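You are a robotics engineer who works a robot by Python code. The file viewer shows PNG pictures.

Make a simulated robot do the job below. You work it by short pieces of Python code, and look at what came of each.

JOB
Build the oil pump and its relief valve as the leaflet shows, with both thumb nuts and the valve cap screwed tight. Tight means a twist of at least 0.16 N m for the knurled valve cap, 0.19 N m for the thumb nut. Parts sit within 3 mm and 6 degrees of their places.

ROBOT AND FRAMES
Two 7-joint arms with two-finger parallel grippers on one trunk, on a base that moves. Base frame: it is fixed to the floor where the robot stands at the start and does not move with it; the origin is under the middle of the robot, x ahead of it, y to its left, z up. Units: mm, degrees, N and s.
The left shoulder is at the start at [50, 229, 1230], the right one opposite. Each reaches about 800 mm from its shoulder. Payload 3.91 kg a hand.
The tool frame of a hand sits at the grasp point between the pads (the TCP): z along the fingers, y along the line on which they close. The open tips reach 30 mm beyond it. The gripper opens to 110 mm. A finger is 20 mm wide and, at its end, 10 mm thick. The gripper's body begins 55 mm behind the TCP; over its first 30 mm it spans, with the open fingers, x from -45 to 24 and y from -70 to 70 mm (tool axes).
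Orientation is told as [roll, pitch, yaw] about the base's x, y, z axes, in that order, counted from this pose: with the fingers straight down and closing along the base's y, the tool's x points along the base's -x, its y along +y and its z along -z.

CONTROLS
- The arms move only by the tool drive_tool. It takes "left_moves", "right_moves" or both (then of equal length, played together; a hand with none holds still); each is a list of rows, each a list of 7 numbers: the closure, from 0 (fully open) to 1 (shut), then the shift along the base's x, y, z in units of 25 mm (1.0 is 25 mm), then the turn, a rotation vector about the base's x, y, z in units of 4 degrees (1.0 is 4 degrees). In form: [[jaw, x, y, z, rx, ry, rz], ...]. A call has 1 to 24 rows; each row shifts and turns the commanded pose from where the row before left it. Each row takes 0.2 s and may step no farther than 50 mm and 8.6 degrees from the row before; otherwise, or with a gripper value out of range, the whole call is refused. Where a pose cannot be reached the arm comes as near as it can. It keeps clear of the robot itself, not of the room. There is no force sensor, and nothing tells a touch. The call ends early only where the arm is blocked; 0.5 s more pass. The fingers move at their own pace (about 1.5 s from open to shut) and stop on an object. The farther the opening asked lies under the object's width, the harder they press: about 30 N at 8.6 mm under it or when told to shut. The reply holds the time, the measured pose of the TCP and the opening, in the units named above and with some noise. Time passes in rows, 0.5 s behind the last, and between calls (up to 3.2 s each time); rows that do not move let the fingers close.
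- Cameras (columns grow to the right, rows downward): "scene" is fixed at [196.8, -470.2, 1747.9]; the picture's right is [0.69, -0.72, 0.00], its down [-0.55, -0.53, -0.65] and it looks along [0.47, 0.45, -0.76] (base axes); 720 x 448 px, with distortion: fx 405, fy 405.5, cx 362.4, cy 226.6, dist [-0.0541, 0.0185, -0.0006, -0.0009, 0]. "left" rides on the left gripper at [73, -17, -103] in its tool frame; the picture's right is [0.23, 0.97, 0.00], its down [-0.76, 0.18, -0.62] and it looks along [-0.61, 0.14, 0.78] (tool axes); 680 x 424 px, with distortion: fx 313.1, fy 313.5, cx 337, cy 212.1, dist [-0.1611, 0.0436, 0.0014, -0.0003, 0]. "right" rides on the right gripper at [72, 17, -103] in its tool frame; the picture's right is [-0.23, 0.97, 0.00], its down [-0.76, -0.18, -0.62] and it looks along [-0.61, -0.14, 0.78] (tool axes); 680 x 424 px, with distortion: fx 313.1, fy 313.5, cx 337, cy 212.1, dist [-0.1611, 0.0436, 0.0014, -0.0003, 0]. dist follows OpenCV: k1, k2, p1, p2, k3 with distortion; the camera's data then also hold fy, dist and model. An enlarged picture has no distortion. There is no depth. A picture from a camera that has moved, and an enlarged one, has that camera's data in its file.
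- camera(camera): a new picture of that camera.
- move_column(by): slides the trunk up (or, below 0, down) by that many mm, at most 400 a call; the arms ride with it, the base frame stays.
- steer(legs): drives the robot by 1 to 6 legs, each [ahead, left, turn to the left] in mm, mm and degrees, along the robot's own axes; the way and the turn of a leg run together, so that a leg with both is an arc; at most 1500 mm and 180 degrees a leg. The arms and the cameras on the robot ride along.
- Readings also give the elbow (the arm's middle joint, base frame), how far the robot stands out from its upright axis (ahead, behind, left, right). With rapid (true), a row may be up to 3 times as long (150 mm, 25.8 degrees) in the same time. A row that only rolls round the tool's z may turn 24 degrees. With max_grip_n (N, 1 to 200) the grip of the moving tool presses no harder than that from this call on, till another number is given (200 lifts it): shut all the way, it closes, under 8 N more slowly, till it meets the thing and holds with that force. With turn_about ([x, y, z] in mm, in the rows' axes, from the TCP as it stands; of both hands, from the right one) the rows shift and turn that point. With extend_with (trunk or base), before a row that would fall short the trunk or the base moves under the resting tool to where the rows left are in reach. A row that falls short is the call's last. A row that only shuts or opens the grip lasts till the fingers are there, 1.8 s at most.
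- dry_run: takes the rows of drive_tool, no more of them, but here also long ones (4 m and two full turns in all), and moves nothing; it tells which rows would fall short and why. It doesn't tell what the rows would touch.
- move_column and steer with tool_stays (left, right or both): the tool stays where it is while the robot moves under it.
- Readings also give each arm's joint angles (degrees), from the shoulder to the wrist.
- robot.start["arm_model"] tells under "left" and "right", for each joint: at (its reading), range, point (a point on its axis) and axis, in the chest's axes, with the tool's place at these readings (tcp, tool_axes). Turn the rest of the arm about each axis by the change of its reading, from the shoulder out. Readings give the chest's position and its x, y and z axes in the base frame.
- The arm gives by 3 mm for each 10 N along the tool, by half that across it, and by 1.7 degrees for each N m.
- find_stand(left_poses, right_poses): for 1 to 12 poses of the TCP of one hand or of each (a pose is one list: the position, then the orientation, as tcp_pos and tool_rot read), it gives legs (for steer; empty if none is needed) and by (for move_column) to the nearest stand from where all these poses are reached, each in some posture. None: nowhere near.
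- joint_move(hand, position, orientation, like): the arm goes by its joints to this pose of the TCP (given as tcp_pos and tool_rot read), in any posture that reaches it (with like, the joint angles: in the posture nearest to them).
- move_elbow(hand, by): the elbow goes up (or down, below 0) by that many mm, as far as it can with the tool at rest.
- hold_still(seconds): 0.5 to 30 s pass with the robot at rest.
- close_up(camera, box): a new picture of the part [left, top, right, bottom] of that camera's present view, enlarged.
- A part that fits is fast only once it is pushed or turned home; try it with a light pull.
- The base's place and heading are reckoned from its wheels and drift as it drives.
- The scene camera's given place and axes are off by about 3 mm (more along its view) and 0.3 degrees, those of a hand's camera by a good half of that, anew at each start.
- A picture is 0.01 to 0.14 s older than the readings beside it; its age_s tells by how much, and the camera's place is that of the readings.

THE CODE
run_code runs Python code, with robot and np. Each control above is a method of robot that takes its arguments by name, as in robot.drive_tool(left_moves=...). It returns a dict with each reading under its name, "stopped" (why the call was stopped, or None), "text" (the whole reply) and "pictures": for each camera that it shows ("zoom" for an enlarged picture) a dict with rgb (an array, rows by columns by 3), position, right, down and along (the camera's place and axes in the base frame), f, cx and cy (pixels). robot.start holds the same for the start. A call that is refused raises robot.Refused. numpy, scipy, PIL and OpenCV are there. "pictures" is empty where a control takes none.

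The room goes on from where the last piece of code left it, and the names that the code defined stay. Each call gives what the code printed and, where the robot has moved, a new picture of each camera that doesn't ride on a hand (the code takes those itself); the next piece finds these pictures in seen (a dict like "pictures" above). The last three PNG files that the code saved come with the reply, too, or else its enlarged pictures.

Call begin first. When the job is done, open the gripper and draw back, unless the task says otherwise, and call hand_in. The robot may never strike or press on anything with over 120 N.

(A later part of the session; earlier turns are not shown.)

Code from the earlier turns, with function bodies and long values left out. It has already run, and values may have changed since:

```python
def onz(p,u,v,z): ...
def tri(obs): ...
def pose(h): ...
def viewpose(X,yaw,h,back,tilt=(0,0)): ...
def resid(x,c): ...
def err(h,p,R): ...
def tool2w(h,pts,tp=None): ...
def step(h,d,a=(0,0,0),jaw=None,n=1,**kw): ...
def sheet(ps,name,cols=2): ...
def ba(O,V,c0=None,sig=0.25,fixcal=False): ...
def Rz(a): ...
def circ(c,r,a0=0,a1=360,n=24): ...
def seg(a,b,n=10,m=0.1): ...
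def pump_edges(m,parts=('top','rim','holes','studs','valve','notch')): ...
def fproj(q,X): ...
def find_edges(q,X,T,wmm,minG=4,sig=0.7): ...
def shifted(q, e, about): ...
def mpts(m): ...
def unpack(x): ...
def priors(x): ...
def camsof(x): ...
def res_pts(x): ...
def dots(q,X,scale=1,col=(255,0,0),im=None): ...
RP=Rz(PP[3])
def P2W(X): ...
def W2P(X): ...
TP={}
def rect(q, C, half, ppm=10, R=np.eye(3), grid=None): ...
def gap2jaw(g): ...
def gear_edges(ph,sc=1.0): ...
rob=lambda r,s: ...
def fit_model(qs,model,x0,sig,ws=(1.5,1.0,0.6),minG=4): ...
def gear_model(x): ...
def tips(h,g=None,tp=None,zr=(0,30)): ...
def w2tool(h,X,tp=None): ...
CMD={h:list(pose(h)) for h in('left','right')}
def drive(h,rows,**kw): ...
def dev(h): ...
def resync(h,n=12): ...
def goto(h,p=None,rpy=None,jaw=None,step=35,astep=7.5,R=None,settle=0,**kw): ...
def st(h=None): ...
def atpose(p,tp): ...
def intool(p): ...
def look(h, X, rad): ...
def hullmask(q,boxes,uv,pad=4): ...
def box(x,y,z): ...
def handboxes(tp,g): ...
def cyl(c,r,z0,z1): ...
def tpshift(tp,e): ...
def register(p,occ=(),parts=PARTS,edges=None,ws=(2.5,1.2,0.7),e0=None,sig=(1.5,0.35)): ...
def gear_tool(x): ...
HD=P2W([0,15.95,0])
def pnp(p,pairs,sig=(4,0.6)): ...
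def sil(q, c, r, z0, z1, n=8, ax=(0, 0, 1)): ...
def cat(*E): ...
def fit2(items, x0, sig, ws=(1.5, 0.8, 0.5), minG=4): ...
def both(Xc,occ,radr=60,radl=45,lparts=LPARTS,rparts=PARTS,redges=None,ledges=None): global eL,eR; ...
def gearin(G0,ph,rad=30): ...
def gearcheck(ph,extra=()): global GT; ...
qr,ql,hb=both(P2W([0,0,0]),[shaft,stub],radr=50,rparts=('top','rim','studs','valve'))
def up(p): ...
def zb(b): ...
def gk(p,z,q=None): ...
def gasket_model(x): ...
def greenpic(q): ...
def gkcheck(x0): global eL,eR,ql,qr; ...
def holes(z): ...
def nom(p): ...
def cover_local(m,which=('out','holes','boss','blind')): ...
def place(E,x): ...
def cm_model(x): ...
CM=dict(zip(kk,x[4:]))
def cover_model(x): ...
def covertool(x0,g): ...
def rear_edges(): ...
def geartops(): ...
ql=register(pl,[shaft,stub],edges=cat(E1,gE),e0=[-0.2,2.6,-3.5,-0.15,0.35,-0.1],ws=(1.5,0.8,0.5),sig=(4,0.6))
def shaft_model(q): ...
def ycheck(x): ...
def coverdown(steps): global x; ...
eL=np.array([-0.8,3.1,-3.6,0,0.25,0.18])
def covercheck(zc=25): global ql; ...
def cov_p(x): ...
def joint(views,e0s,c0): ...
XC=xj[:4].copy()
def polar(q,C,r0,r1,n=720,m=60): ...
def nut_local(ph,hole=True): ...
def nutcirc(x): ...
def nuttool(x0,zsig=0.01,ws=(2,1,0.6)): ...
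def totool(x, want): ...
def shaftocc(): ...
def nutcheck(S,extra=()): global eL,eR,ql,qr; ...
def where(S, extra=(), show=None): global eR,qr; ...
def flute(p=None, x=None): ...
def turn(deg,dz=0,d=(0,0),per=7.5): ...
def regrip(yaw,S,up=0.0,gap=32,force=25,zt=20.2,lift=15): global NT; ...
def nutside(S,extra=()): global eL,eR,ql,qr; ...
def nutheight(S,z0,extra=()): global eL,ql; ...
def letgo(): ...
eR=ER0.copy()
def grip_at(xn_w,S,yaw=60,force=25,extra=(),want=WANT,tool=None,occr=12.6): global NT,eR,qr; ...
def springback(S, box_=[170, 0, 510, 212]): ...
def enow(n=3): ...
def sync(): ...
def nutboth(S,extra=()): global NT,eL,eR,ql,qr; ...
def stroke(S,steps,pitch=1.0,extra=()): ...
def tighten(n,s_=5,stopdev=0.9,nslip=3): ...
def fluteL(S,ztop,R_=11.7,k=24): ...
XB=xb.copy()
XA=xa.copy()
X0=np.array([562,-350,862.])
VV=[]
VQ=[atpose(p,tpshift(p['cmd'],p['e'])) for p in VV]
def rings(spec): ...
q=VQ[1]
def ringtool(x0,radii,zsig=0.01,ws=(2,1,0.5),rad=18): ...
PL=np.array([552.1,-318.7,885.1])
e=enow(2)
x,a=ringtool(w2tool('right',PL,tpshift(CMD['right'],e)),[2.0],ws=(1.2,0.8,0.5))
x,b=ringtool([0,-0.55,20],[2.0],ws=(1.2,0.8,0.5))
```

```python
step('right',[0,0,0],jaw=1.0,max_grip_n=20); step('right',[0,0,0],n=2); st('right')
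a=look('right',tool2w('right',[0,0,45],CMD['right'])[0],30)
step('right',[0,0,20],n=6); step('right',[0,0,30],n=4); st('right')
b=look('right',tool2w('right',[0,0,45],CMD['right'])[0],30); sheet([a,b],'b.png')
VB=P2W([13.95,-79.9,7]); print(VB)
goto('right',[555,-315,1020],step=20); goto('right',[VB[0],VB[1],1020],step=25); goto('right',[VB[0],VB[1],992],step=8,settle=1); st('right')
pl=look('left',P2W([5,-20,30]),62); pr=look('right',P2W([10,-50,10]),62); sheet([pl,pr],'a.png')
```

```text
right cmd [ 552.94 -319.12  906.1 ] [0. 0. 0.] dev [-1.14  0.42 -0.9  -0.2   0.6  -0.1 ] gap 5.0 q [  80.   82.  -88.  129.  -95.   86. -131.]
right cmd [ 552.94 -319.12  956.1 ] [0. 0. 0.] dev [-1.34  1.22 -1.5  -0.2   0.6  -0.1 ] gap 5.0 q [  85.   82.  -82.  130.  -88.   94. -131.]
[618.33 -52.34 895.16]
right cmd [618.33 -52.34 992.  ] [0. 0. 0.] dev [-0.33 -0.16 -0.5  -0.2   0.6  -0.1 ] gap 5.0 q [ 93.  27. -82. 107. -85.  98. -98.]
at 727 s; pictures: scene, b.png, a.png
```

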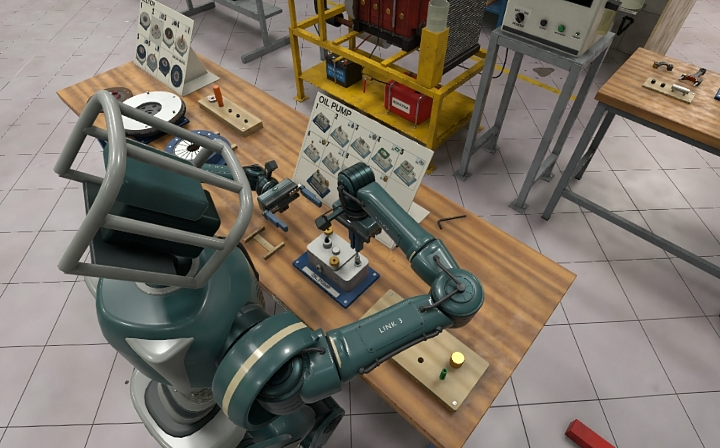

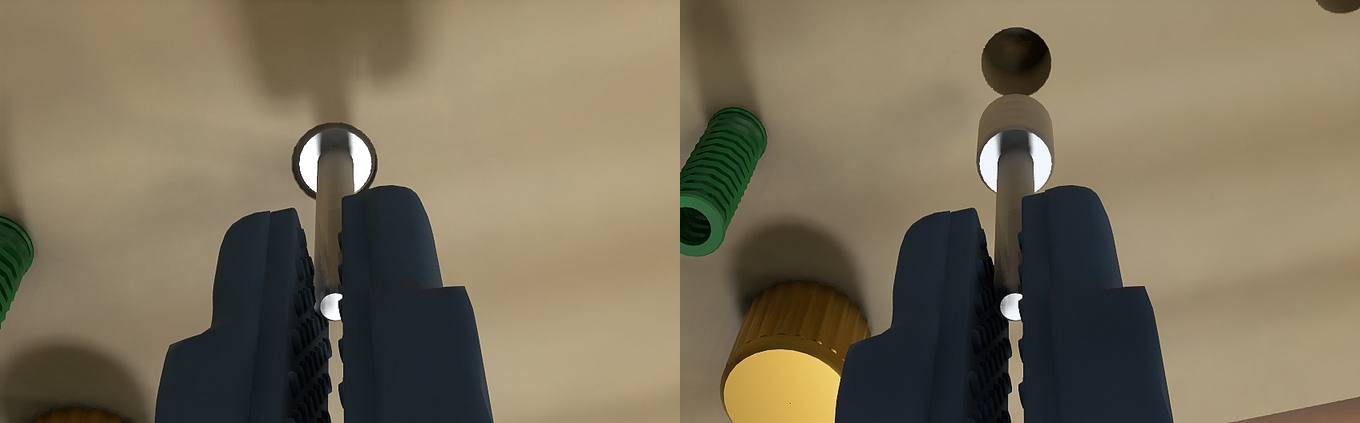

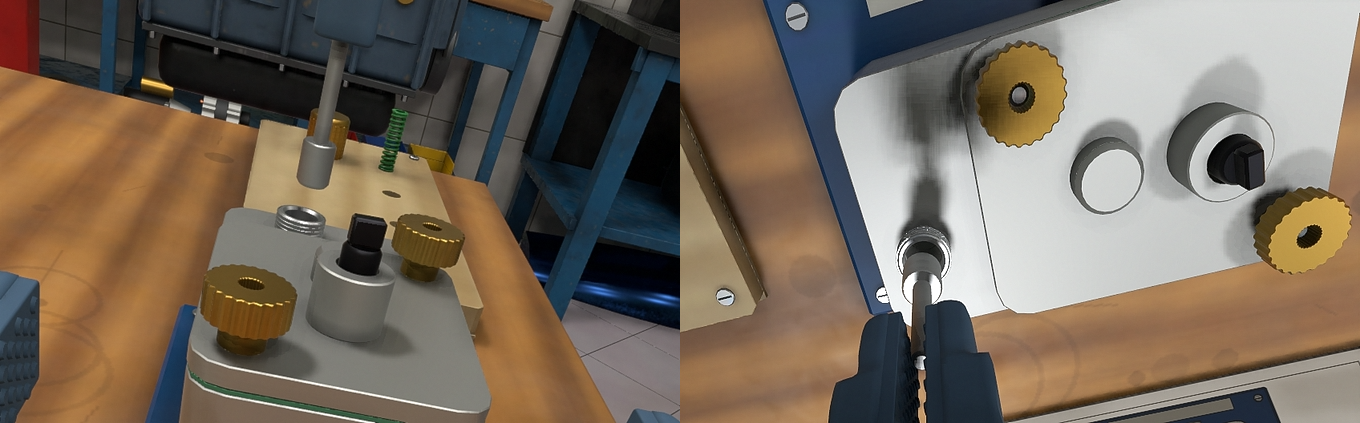

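```python
EP=cat(rear_edges(),place(cover_local(CM,('out','boss','blind')),np.r_[XC[:4],0,0]),circ(W2P(XA),3.68,n=16),circ(W2P(XB),3.68,n=16))
def nutocc(): return [cyl(X,12.6,X[2]-10,X[2]-3) for X in(XA,XB)]
def regboth(occ,radr=62,zl=18):
    global eR,eL,qr,ql
    pl=look('left',P2W([5,0,zl]),50); pr=look('right',P2W([8,-45,8]),radr)
    qr=register(pr,list(occ)+[cyl(HD,6.5,916,931)],edges=EP,e0=enow(2),ws=(2.5,1.2,0.6),sig=(3,0.4)); eR=qr['e']; hb=handboxes(qr['tp'],pr['gap'])
    ql=register(pl,list(occ)+hb+[cyl(HD,6.5,916,931),cyl(HD,10.5,897,912)],edges=EP,e0=eL,ws=(2,1,0.6),sig=(4,0.6)); eL=ql['e']; return hb
def tsil(q,x,r,z0,z1,n=8):
    # outline of a leaning cylinder: x[:3] a point of its axis, x[3:5] lean in mm per 50 mm
    X,T=sil(q,x[:2],r,x[2]+z0,x[2]+z1,n); X[:,:2]+=np.outer((X[:,2]-x[2])/50,x[3:5]); return X,T
def plcheck(x0):
    occ=[cyl(x0,7,x0[2]-17,x0[2]),cyl(x0,3.5,x0[2],x0[2]+47)]; hb=regboth(occ)
    zl=atpose(look('left',x0[:3]+[0,0,3],34),ql['tp']); zr=atpose(look('right',x0[:3]+[0,0,0],22),qr['tp'])
    ml=lambda x: cat(tsil(zl,x,6,-14,-2),tsil(zl,x,2.95,4,33,12),circ(x[:3],5.9,n=24))
    mr=lambda x: cat(tsil(zr,x,6,-14,-1),tsil(zr,x,2.95,6,22,8),circ(x[:3],5.9,n=40))
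    x=fit2([(zl,ml,[]),(zr,mr,hb)],x0,[2,2,2,1,1],ws=(2,1,0.5)); bot=np.r_[x[:2]-x[3:5]*16/50,x[2]-16]
    print('head bottom from boss top',(bot-VB)@RP,'lean/50',x[3:5],'head top in tool',w2tool('right',x[:3],qr['tp']))
    vv=np.vstack([circ(VB,r_,n=40)[0] for r_ in(6.92,)])
    sheet([dots(ql,ql['used']),dots(qr,qr['used']),dots(zl,vv,1,(255,0,0),dots(zl,ml(x)[0],1,(0,255,255))),dots(zr,vv,1,(255,0,0),dots(zr,mr(x)[0],1,(0,255,255)))],'a.png'); return x,bot
xp,bot=plcheck(np.r_[VB[:2]+[-0.8,-0.7],992-0.5-66.5,0,0])
```

```text
reg right e [-1.75  1.06 -0.77 -0.36  0.44 -0.07] n 143 / 163 med 0.088
reg left e [-1.68  1.13 -3.31  0.14  0.46  0.3 ] n 110 / 146 med 0.087
  fit [(44, 50), (42, 51)]
head bottom from boss top [-1.2  -0.15 12.74] lean/50 [-0.09  0.36] head top in tool [-1.05 -0.7  67.33]
at 727 s; pictures: a.png
```

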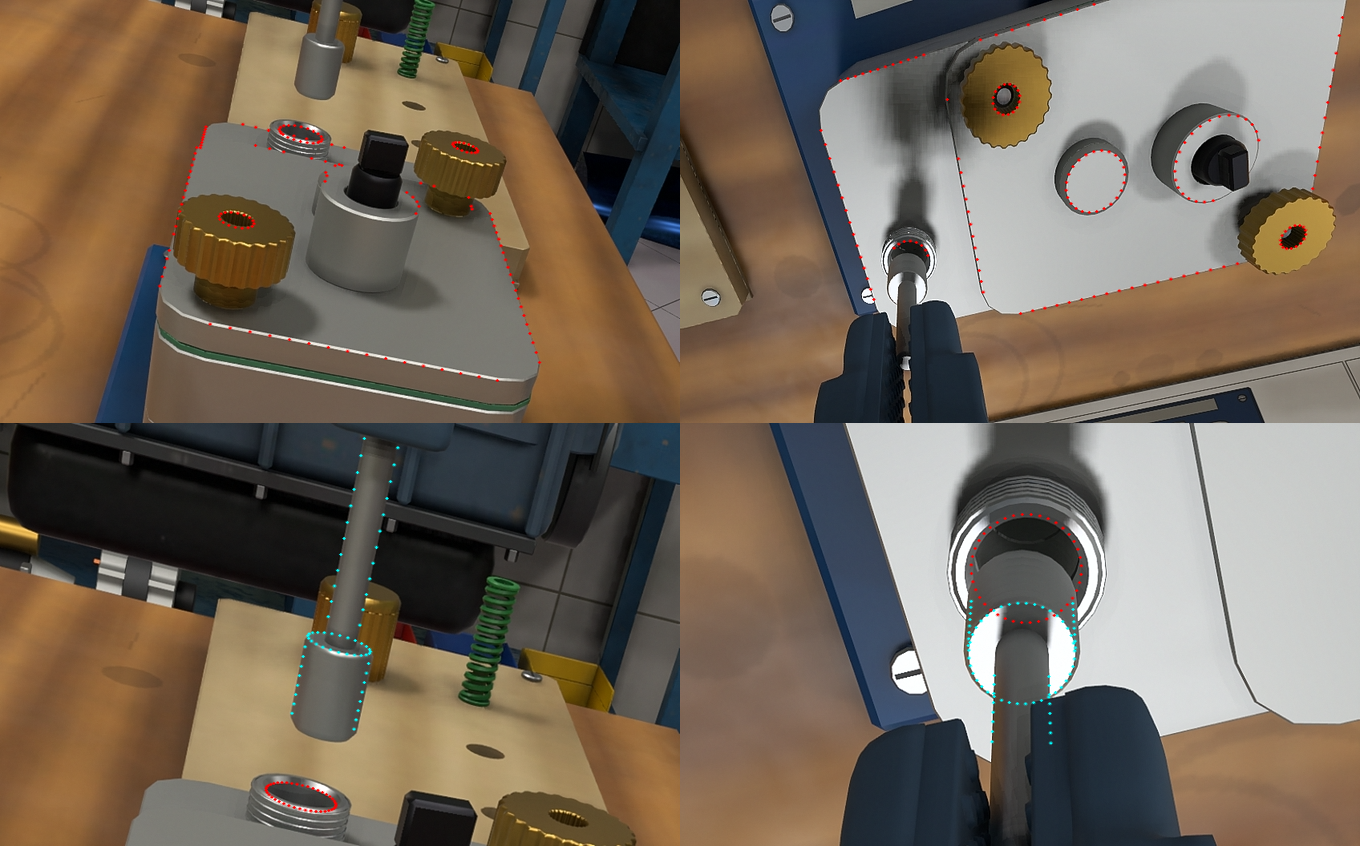

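```python
step('right',[1.2,0.1,-10.5],n=4); st('right'); xp,bot=plcheck(xp+[1.2,0.1,-10.5,0,0])
d=(VB-bot)[:2]
if abs(d).max()<0.9:
    step('right',[d[0]*.8,d[1]*.8,-9],n=5); st('right'); xp,bot=plcheck(xp+[d[0]*.8,d[1]*.8,-9,0,0])
```

```text
right cmd [619.53 -52.24 981.5 ] [0. 0. 0.] dev [-0.13  1.24 -0.6  -0.1   0.6  -0.1 ] gap 5.0 q [ 92.  27. -83. 107. -86.  97. -98.]
reg right e [-2.14  1.95 -0.22 -0.31  0.36 -0.06] n 144 / 154 med 0.09
reg left e [-1.74  1.05 -3.24  0.15  0.41  0.28] n 98 / 124 med 0.071
  fit [(47, 49), (42, 50)]
head bottom from boss top [-0.18  1.    2.77] lean/50 [-0.37  0.12] head top in tool [-1.05 -0.65 67.35]
at 729 s; pictures: scene, a.png
```

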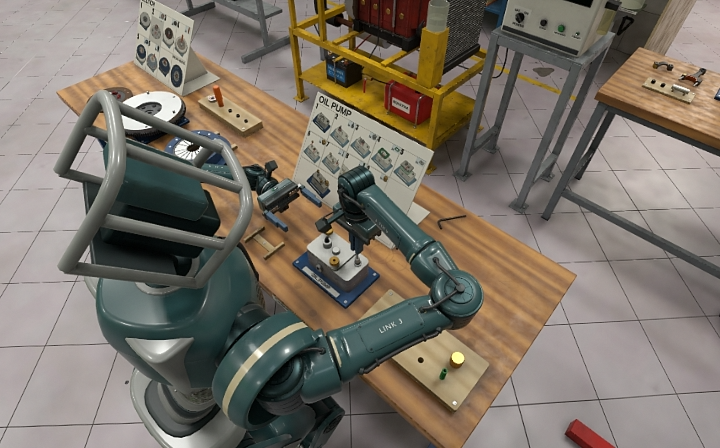

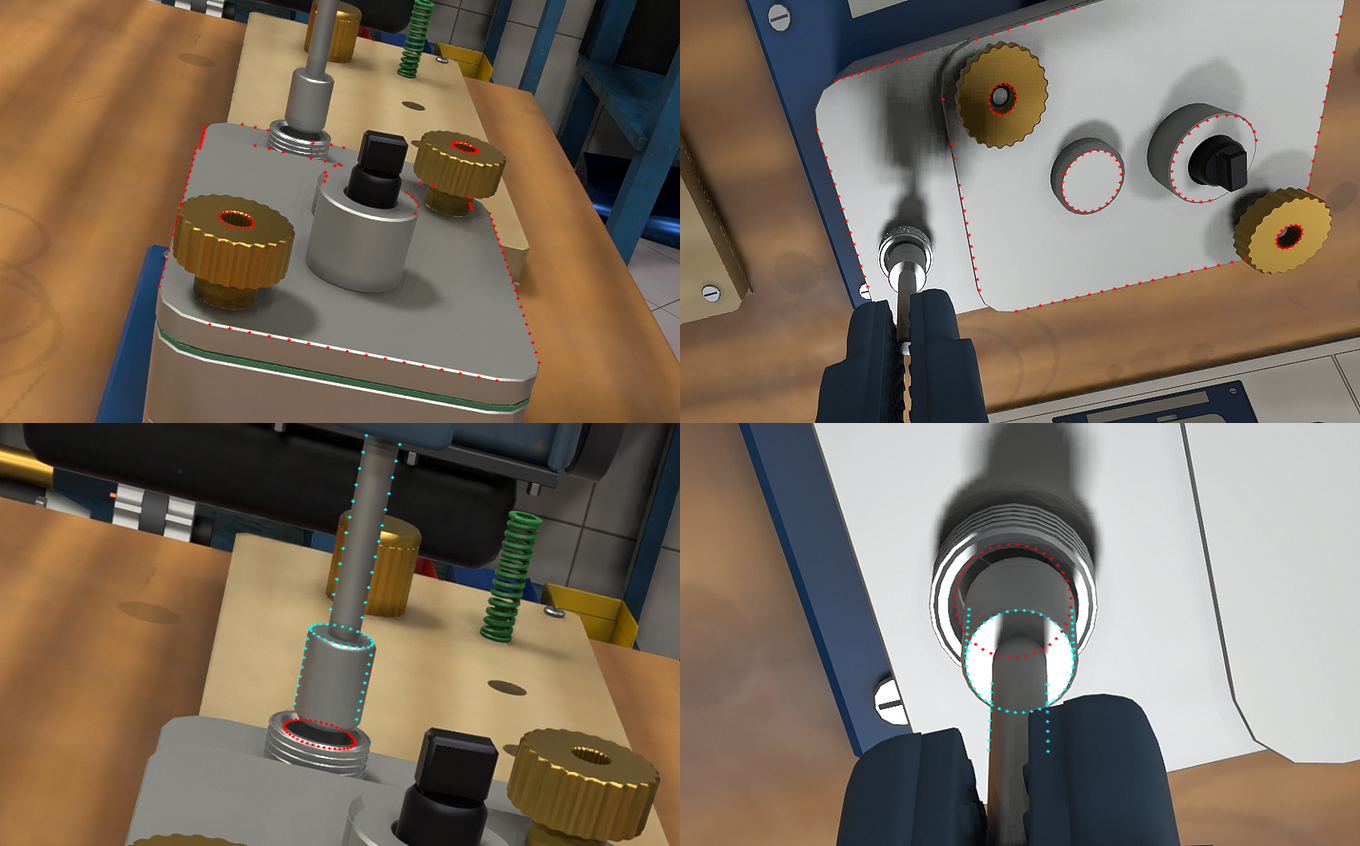

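```python
step('right',[0.15,-0.9,-1.5],n=2); xp,bot=plcheck(xp+[0.15,-0.9,-1.5,0,0])
d=(VB-bot)[:2]
if abs(d).max()<0.7:
    step('right',[d[0]*.7,d[1]*.7,-8],n=5); st('right'); xp,bot=plcheck(xp+[d[0]*.7,d[1]*.7,-8,0,0])
```

```text
reg right e [-1.28  1.85  0.02 -0.31  0.45 -0.03] n 145 / 155 med 0.083
reg left e [-1.78  1.05 -3.26  0.14  0.4   0.29] n 97 / 124 med 0.073
  fit [(46, 48), (42, 51)]
head bottom from boss top [ 0.69 -0.07  1.52] lean/50 [-0.41  0.25] head top in tool [-1.02 -0.65 67.34]
right cmd [619.19 -53.1  972.  ] [0. 0. 0.] dev [-0.59  1.5  -0.5  -0.1   0.6  -0.1 ] gap 5.0 q [ 91.  27. -84. 107. -87.  96. -98.]
reg right e [-1.36  1.28 -0.33 -0.33  0.34 -0.05] n 141 / 154 med 0.077
reg left e [-1.76  1.1  -3.18  0.16  0.33  0.26] n 93 / 117 med 0.073
  fit [(44, 50), (46, 54)]
head bottom from boss top [ 0.33 -0.4  -6.8 ] lean/50 [-0.63  0.14] head top in tool [-1.02 -0.48 67.31]
at 731 s; pictures: scene, a.png
```

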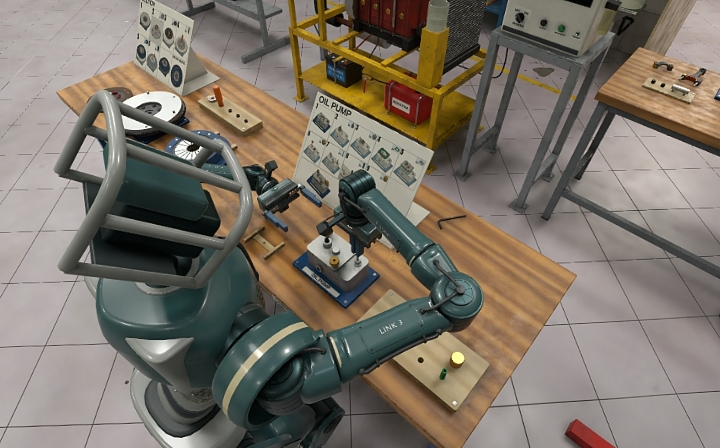

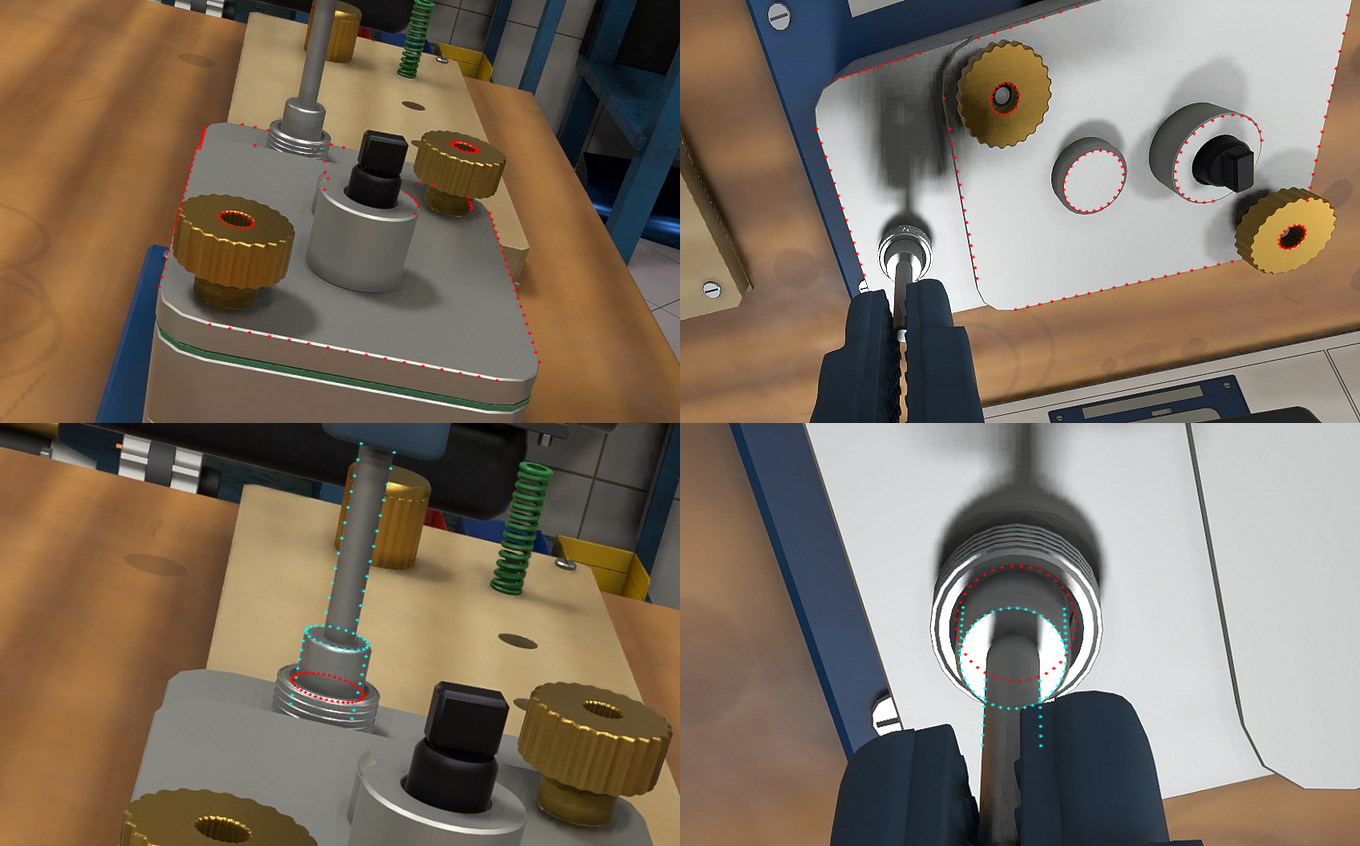

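```python
def stemtop():
    p=look('right',tool2w('right',[0,0,22],CMD['right'])[0],16); return p
s0=stemtop(); 
for dz in(8,8,8,6,5,4,3,2):
    step('right',[-0.03,0.03,-dz],n=3); dv=dev('right'); hb=regboth([cyl(VB,7,895,940)]); print(round(CMD['right'][0][2],1),'dev',dv[:3],'tips above boss',round(qr['tp'][0][2]-30-VB[2],1))
    if eR[2]>1.6: print('contact'); break
zl=look('left',VB+[0,0,6],24); sheet([s0,stemtop(),zl],'a.png')
```

```text
reg right e [-1.12  1.38 -0.73 -0.32  0.38  0.02] n 136 / 146 med 0.077
reg left e [-1.74  0.98 -3.3   0.14  0.4   0.28] n 96 / 122 med 0.072
964.0 dev [ 0.14  0.47 -0.4 ] tips above boss 38.1
reg right e [-1.06  1.4  -0.67 -0.3   0.46 -0.04] n 138 / 149 med 0.076
reg left e [-1.78  0.98 -3.31  0.13  0.43  0.3 ] n 98 / 123 med 0.083
956.0 dev [-1.23  0.04 -0.  ] tips above boss 30.2
reg right e [-1.28  1.03 -0.11 -0.28  0.45 -0.05] n 134 / 145 med 0.069
reg left e [-1.69  0.95 -3.41  0.11  0.44  0.28] n 97 / 124 med 0.076
948.0 dev [-1.2   0.21 -1.  ] tips above boss 22.7
reg right e [-1.21  1.08 -0.23 -0.28  0.51 -0.05] n 133 / 145 med 0.072
reg left e [-1.72  0.98 -3.3   0.14  0.43  0.27] n 101 / 125 med 0.077
942.0 dev [-1.27  1.08 -0.7 ] tips above boss 16.6
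reg right e [-1.22  1.13 -0.52 -0.3   0.45 -0.04] n 122 / 134 med 0.07
reg left e [-1.74  0.89 -3.36  0.13  0.41  0.28] n 103 / 127 med 0.081
937.0 dev [-0.44  0.65 -0.7 ] tips above boss 11.3
reg right e [-1.03  1.09 -0.88 -0.29  0.47 -0.02] n 134 / 142 med 0.076
reg left e [-1.76  0.92 -3.33  0.13  0.42  0.29] n 104 / 128 med 0.078
933.0 dev [-0.11  0.52 -1.3 ] tips above boss 7.0
reg right e [-0.94  1.09  1.44 -0.28  0.49 -0.02] n 134 / 143 med 0.07
reg left e [-1.88  1.06 -3.17  0.14  0.38  0.29] n 101 / 125 med 0.079
930.0 dev [-0.08  0.59  1.3 ] tips above boss 6.3
reg right e [-0.89  1.29  3.42 -0.27  0.41 -0.05] n 137 / 145 med 0.078
reg left e [-2.03  1.14 -3.19  0.14  0.39  0.28] n 100 / 126 med 0.074
928.0 dev [0.05 0.76 3.2 ] tips above boss 6.3
contact
at 738 s; pictures: scene, a.png
```

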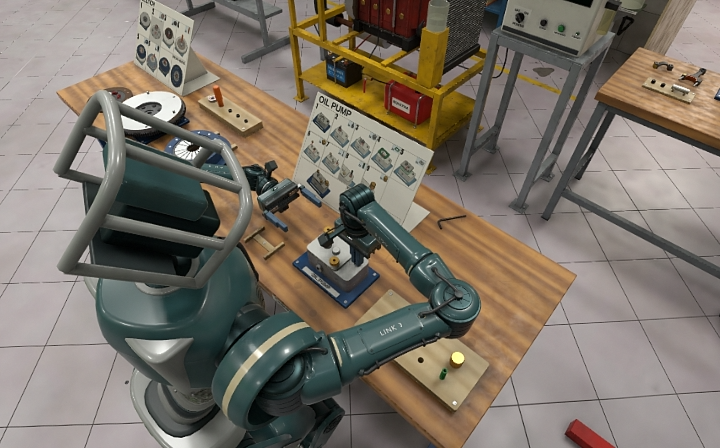

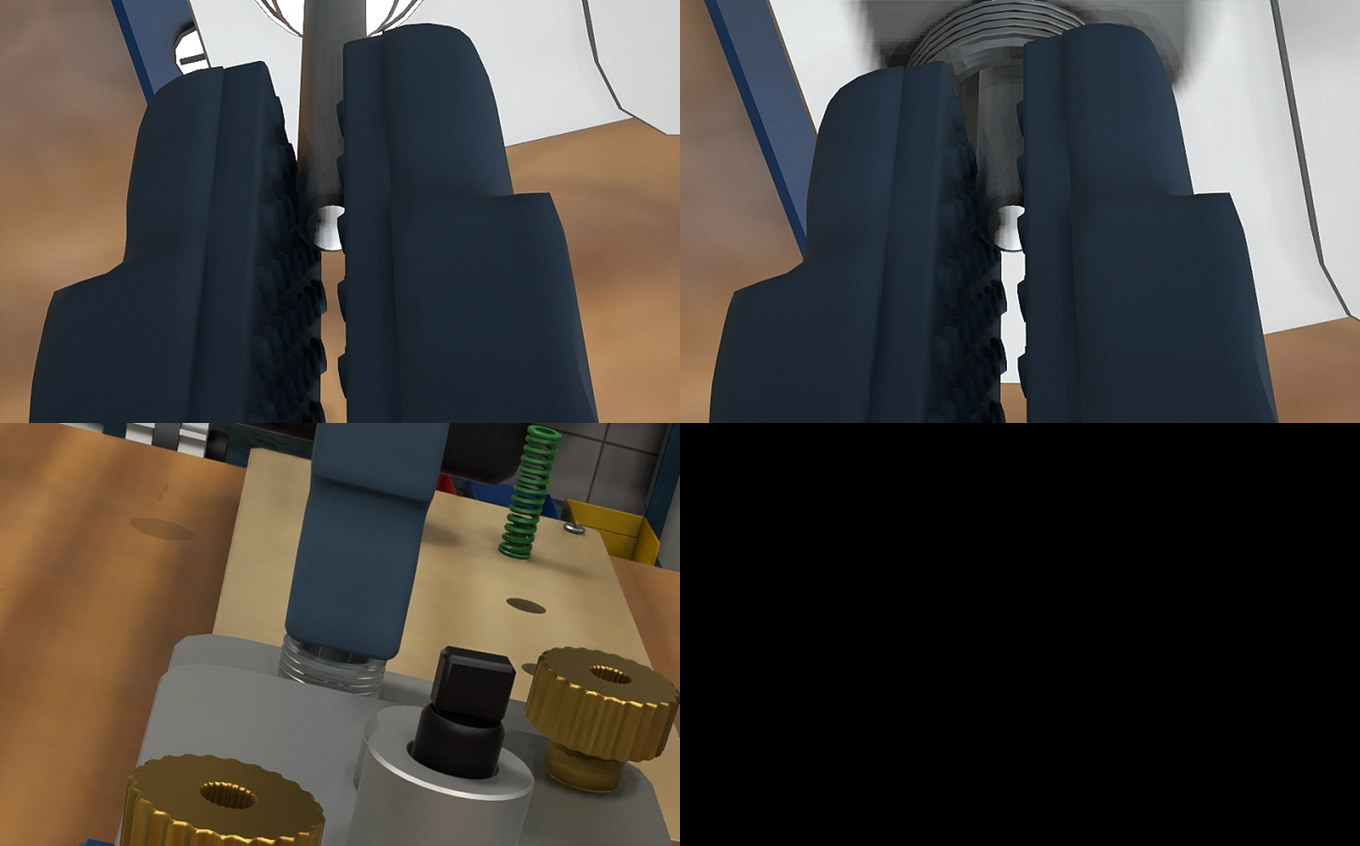

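```python
step('right',[0,0,3.5],n=2); step('right',[0,0,0],jaw=gap2jaw(20)); step('right',[0,0,0],n=2); step('right',[0,0,35],n=5); st('right')
def stemcheck():
    hb=regboth([cyl(VB,3.5,895,912)]); zl=atpose(look('left',VB+[0,0,6],18),ql['tp']); zr=atpose(look('right',VB+[0,0,8],18),qr['tp'])
    ml=lambda x: cat(sil(zl,x,2.95,x[2]-9,x[2]-2),circ(x,2.0,n=24)); mr=lambda x: cat(sil(zr,x,2.95,x[2]-9,x[2]-2),circ(x,2.0,n=32))
    x=fit2([(zl,ml,[]),(zr,mr,hb)],VB+[0,0,16.2],[2,2,2],ws=(1.8,1,0.5)); print('stem top from boss top',(x-VB)@RP)
    sheet([dots(zl,ml(x)[0]),dots(zr,mr(x)[0])],'a.png'); return x
STEM=stemcheck()
```

```text
right cmd [618.95 -52.86 966.5 ] [0. 0. 0.] dev [-1.05 -0.04 -1.7   0.    0.3  -0.1 ] gap 20.0 q [ 90.  27. -84. 108. -88.  96. -98.]
reg right e [-1.66  0.73 -0.76 -0.23  0.26 -0.  ] n 143 / 160 med 0.079
reg left e [-1.83  1.03 -3.17  0.16  0.39  0.29] n 106 / 134 med 0.079
  fit [(36, 36), (45, 47)]
stem top from boss top [-0.03 -0.19 14.95]
at 741 s; pictures: scene, a.png
```

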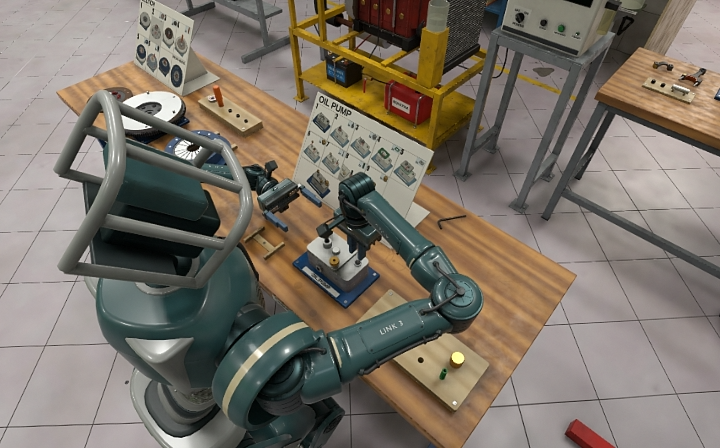

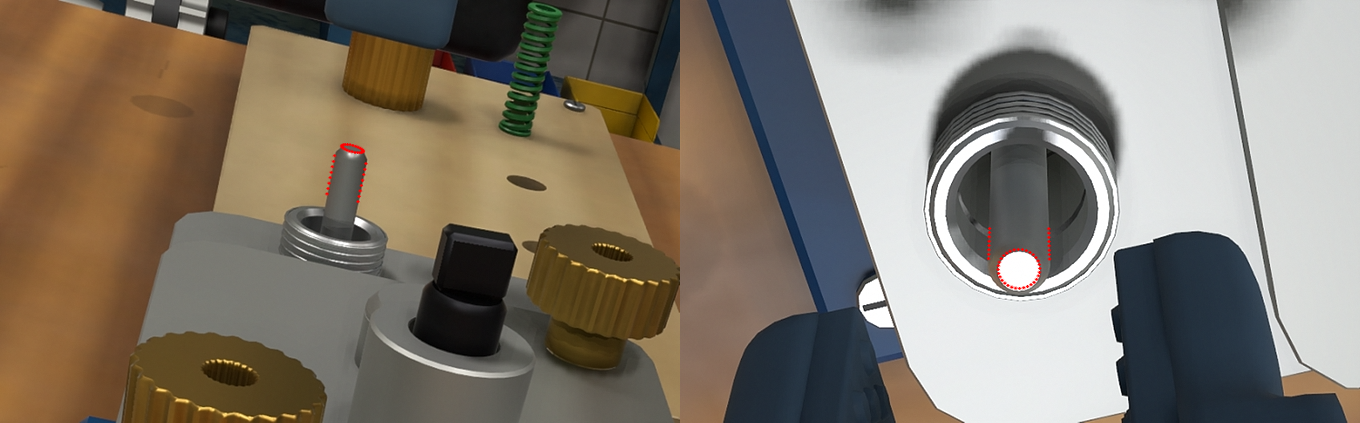

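```python
SP=np.array([553.4,-378.4,880.9])
step('right',[0,0,30],n=2); goto('right',[560,-370,990],[0,-0.4,0],jaw=gap2jaw(28)); goto('right',[SP[0]+1,SP[1]-0.3,935],step=15); sync(); goto('right',[SP[0],SP[1]+0.55,921],[0,0,0],step=8,settle=1); st('right')
e=enow(3); x,a=ringtool(w2tool('right',SP,tpshift(CMD['right'],e)),[3.68,6.05],ws=(1.5,0.8,0.5))
step('right',totool(x,[0,-0.55,21]),n=4); st('right')
x,b=ringtool([0,-0.55,21],[3.68,6.05],ws=(1.2,0.8,0.5)); sheet([a,b],'a.png')
```

```text
resync right [ 0.48  0.57 -1.72 -0.2   0.3  -0.  ]
right cmd [ 553.4  -377.85  921.  ] [-0.  0. -0.] dev [ 0.9   1.35 -0.3  -0.2  -0.1  -0.  ] gap 28.0 q [  78.   90.  -81.  124.  -92.   88. -144.]
  fit [(64, 96)]
ring in tool [ 0.32 -1.08 40.02]
right cmd [ 553.08 -378.38  901.98] [-0.  0. -0.] dev [-0.98  0.88 -1.08 -0.2  -0.1  -0.  ] gap 28.0 q [  75.   90.  -82.  124.  -94.   84. -144.]
  fit [(79, 96)]
ring in tool [-0.07 -0.8  21.  ]
at 750 s; pictures: scene, a.png
```

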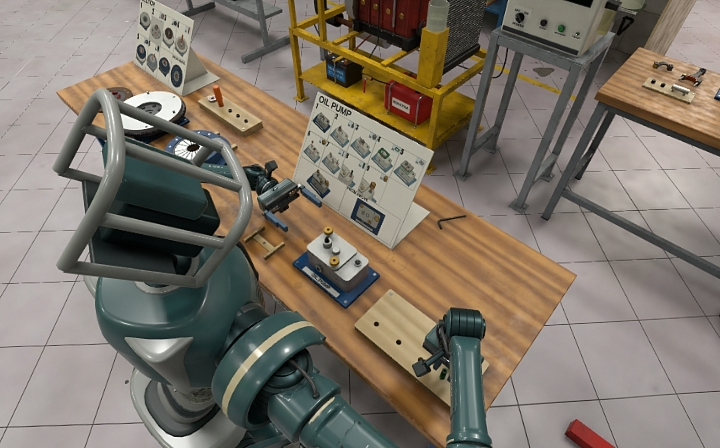

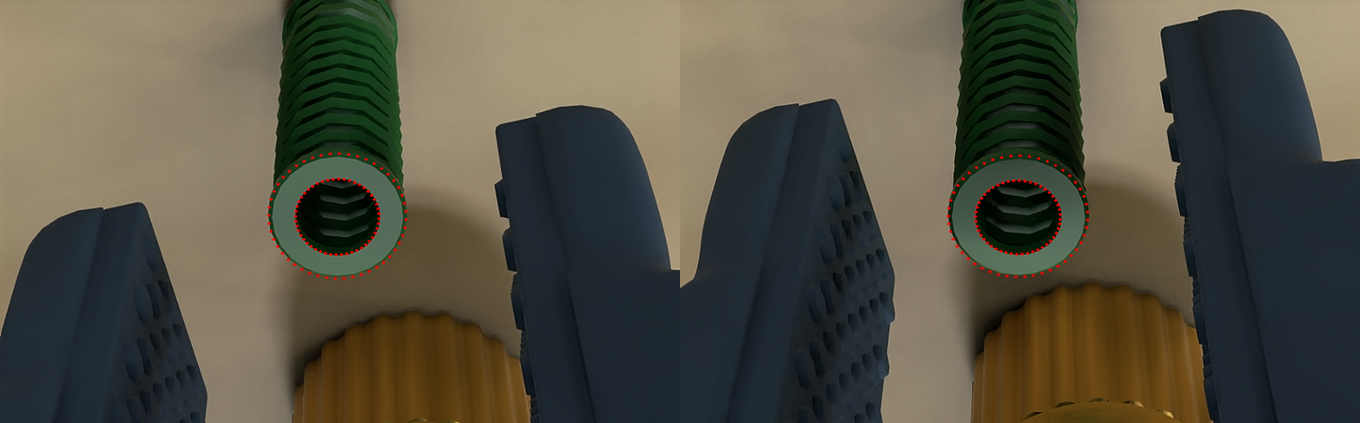

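```python
step('right',[0,0,0],jaw=1.0,max_grip_n=7); step('right',[0,0,0],n=4); st('right'); step('right',[0,0,0],n=2,max_grip_n=12); st('right')
a=look('right',tool2w('right',[0,0,40],CMD['right'])[0],26)
step('right',[0,0,15],n=4); step('right',[0,0,30],n=3); st('right')
b=look('right',tool2w('right',[0,0,40],CMD['right'])[0],26); sheet([a,b],'b.png')
goto('right',[556,-370,1005],step=20); goto('right',[STEM[0]+1,STEM[1],1005],step=25); goto('right',[STEM[0]+1,STEM[1],980],step=8,settle=1); st('right')
e=enow(2); s0=tool2w('right',[0,-0.55,21],tpshift(CMD['right'],e))[0]
hb=regboth([cyl(s0,7,s0[2]-42,s0[2]),cyl(VB,3.5,895,912)]); s0=tool2w('right',[0,-0.55,21],qr['tp'])[0]; print((s0-STEM)@RP)
zl=atpose(look('left',s0-[0,0,32],28),ql['tp']); zr=atpose(look('right',s0-[0,0,25],22),qr['tp'])
sheet([dots(q,np.vstack([sil(q,s0,6.1,s0[2]-41.6,s0[2]-10,10)[0],circ(s0-[0,0,41.6],6.1)[0]]),1,(0,255,255),dots(q,circ(STEM,2)[0])) for q in(zl,zr)]+[zl,zr],'a.png')
```

```text
right cmd [ 553.08 -378.38  901.98] [-0.  0. -0.] dev [-0.98  0.78 -1.18 -0.2  -0.1  -0.  ] gap 11.8 q [  75.   90.  -82.  124.  -94.   84. -144.]
right cmd [ 553.08 -378.38  901.98] [-0.  0. -0.] dev [-0.98  0.78 -1.18 -0.2  -0.1  -0.  ] gap 11.6 q [  75.   90.  -82.  124.  -94.   84. -144.]
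right cmd [ 553.08 -378.38  946.98] [-0.  0. -0.] dev [-0.98  0.38  0.12 -0.2  -0.1  -0.  ] gap 11.6 q [  79.   90.  -77.  125.  -89.   92. -144.]
right cmd [619.3  -52.53 980.  ] [-0.  0. -0.] dev [-1.1  -0.97  0.2  -0.2  -0.1  -0.1 ] gap 11.6 q [ 90.  27. -82. 108. -88.  98. -98.]
reg right e [-2.11  0.34  0.29 -0.43 -0.13 -0.03] n 143 / 161 med 0.077
reg left e [-1.72  0.99 -3.23  0.15  0.43  0.28] n 105 / 136 med 0.078
[-1.07 -0.34 49.19]
at 760 s; pictures: scene, b.png, a.png
```

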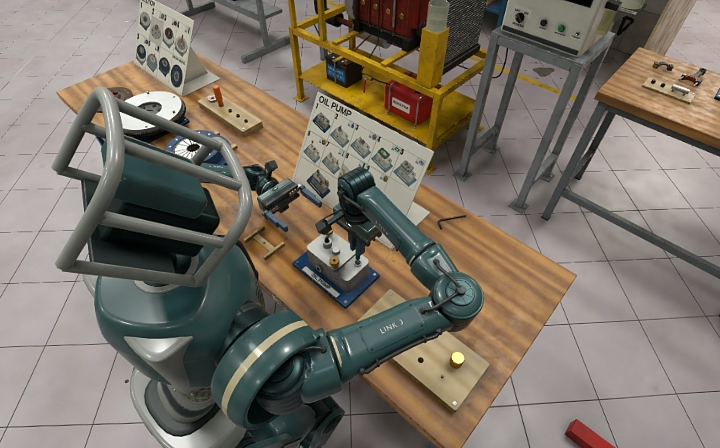

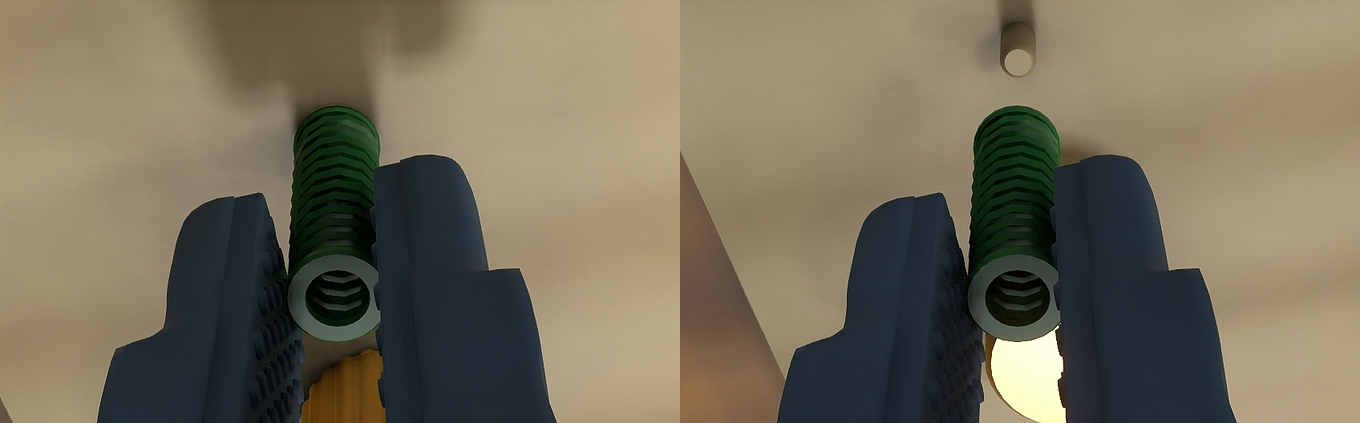

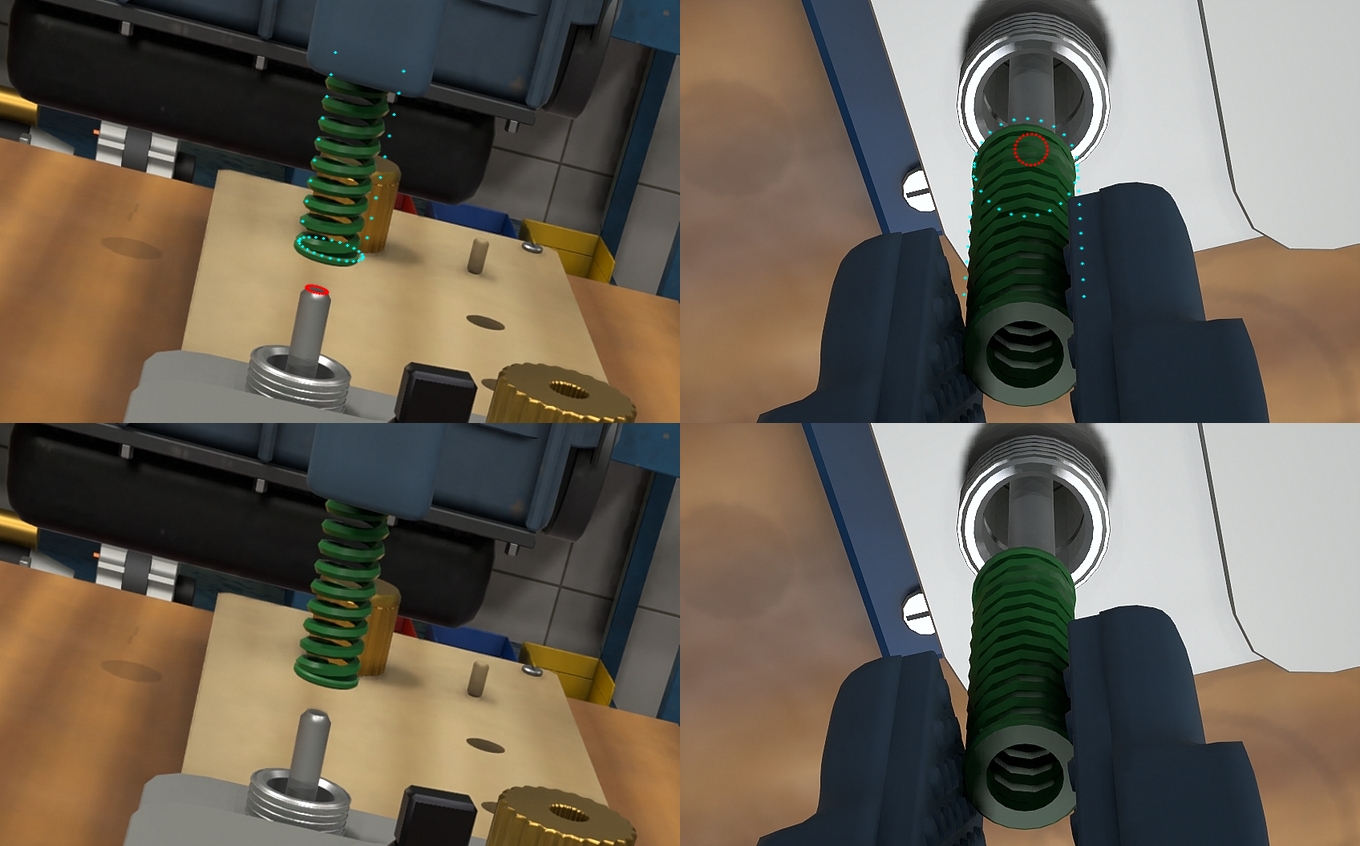

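```python
def arc(q,c,r,half=75,n=24):
    v=q['position']-c; a=np.degrees(np.arctan2(v[1],v[0])); return circ(c,r,a-half,a+half,n)
def sprcheck(b0):
    hb=regboth([cyl(b0,7,b0[2],b0[2]+42),cyl(VB,3.5,895,912)])
    zl=atpose(look('left',b0+[0,0,0],20),ql['tp']); zr=atpose(look('right',b0+[0,0,0],18),qr['tp'])
    ml=lambda x: cat(arc(zl,x,5.9,85),sil(zl,x,6.0,x[2]+0.3,x[2]+1.0,3)); mr=lambda x: cat(arc(zr,x,5.95,85,40))
    x=fit2([(greenpic(zl),ml,[]),(greenpic(zr),mr,hb)],b0,[1.5,1.5,1.5],ws=(1.5,0.8,0.5))
    zt=min(STEM[2],x[2]-3); sl=lambda s: sil(zl,s,2.95,VB[2]+3,zt-2,8); sr=lambda s: cat(arc(zr,np.r_[s[:2],VB[2]],9.6,70,20),arc(zr,np.r_[s[:2],VB[2]-0.3],6.92,50,14))
    s=fit2([(zl,sl,[]),(zr,lambda s:arc(zr,np.r_[s[:2],VB[2]],6.92,80,24),[cyl(x,6.5,x[2],x[2]+30)])],STEM[:2],[0.6,0.6],ws=(0.8,0.5))
    print('spring foot from stem top',(x-np.r_[s,STEM[2]])@RP,'stem seen at',(s-STEM[:2]))
    sheet([dots(zl,ml(x)[0],1,(0,255,255),dots(zl,sl(s)[0])),dots(zr,mr(x)[0],1,(0,255,255),dots(zr,circ(np.r_[s,VB[2]],6.92,n=40)[0]))],'a.png'); return x,s
b,s=sprcheck(s0+[0.7,-0.2,-42])
d=s-b[:2]; step('right',[d[0],d[1],-(b[2]-STEM[2]-1.5)],n=3); b,s=sprcheck(np.r_[s,STEM[2]+1.5])
```

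```text
reg right e [-2.11  0.35  0.3  -0.44 -0.13 -0.03] n 141 / 161 med 0.077
reg left e [-1.71  0.99 -3.24  0.14  0.43  0.28] n 106 / 136 med 0.078
  fit [(30, 30), (39, 40)]
  fit [(16, 16), (13, 18)]
spring foot from stem top [-0.12 -0.64  6.38] stem seen at [-0.13 -0.08]
reg right e [-1.43  0.39  1.   -0.34 -0.16 -0.02] n 139 / 160 med 0.086
reg left e [-1.75  1.1  -3.28  0.14  0.4   0.3 ] n 106 / 136 med 0.082
  fit [(30, 30), (40, 40)]
  fit [(15, 16), (15, 20)]
spring foot from stem top [0.63 0.31 2.31] stem seen at [-0.06 -0.27]
at 761 s; pictures: scene, a.png
```

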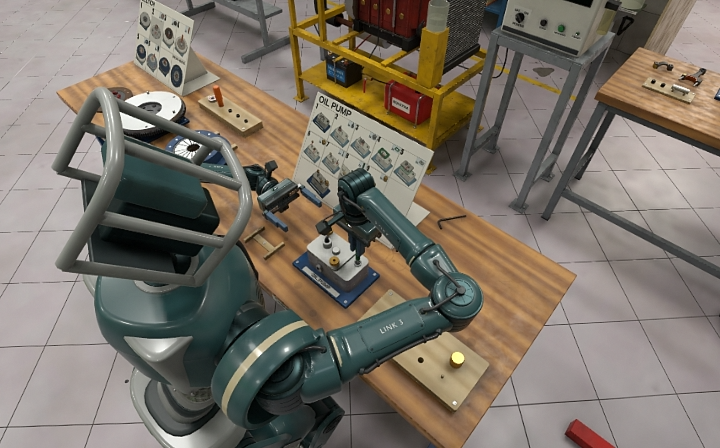

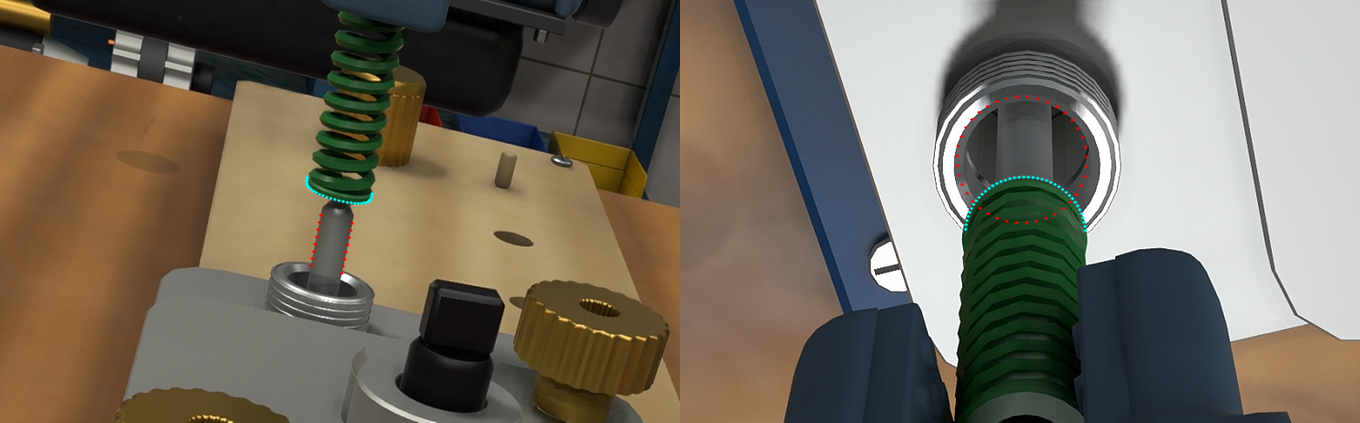

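```python
step('right',[-0.5,0,-7],n=5); st('right'); b,s=sprcheck(b+[-0.5,0,-7])
v=b-VB; print(v@RP)
if b[2]<STEM[2]-3.3:
    step('right',[-np.clip(v[0],-.5,.5)*.7,-np.clip(v[1],-.5,.5)*.7,-8],n=5); st('right'); b,s=sprcheck(b+[0,0,-8]); print((b-VB)@RP)
```

```text
right cmd [618.91 -51.89 968.12] [-0.  0. -0.] dev [ 0.69  0.39  0.08 -0.2  -0.1  -0.1 ] gap 11.6 q [ 89.  27. -83. 108. -89.  97. -98.]
reg right e [-1.2   0.91  1.26 -0.39 -0.2  -0.06] n 132 / 153 med 0.086
reg left e [-1.75  1.09 -3.22  0.14  0.46  0.29] n 105 / 136 med 0.08
  fit [(30, 30), (40, 40)]
  fit [(16, 16), (15, 19)]
spring foot from stem top [ 0.52  0.72 -4.52] stem seen at [-0.15 -0.24]
[ 0.34  0.3  10.43]
right cmd [618.68 -52.1  960.12] [-0.  0. -0.] dev [-0.48 -0.6   0.58 -0.2  -0.1  -0.1 ] gap 11.6 q [ 88.  27. -83. 108. -90.  96. -98.]
reg right e [-1.21  0.35  0.94 -0.37 -0.19 -0.03] n 128 / 146 med 0.079
reg left e [-1.75  1.05 -3.24  0.15  0.43  0.29] n 105 / 132 med 0.08
  fit [(27, 30), (39, 40)]
  fit [(9, 10), (17, 22)]
spring foot from stem top [  0.16   0.04 -12.88] stem seen at [-0.06 -0.25]
[ 0.06 -0.4   2.07]
at 764 s; pictures: scene, a.png
```

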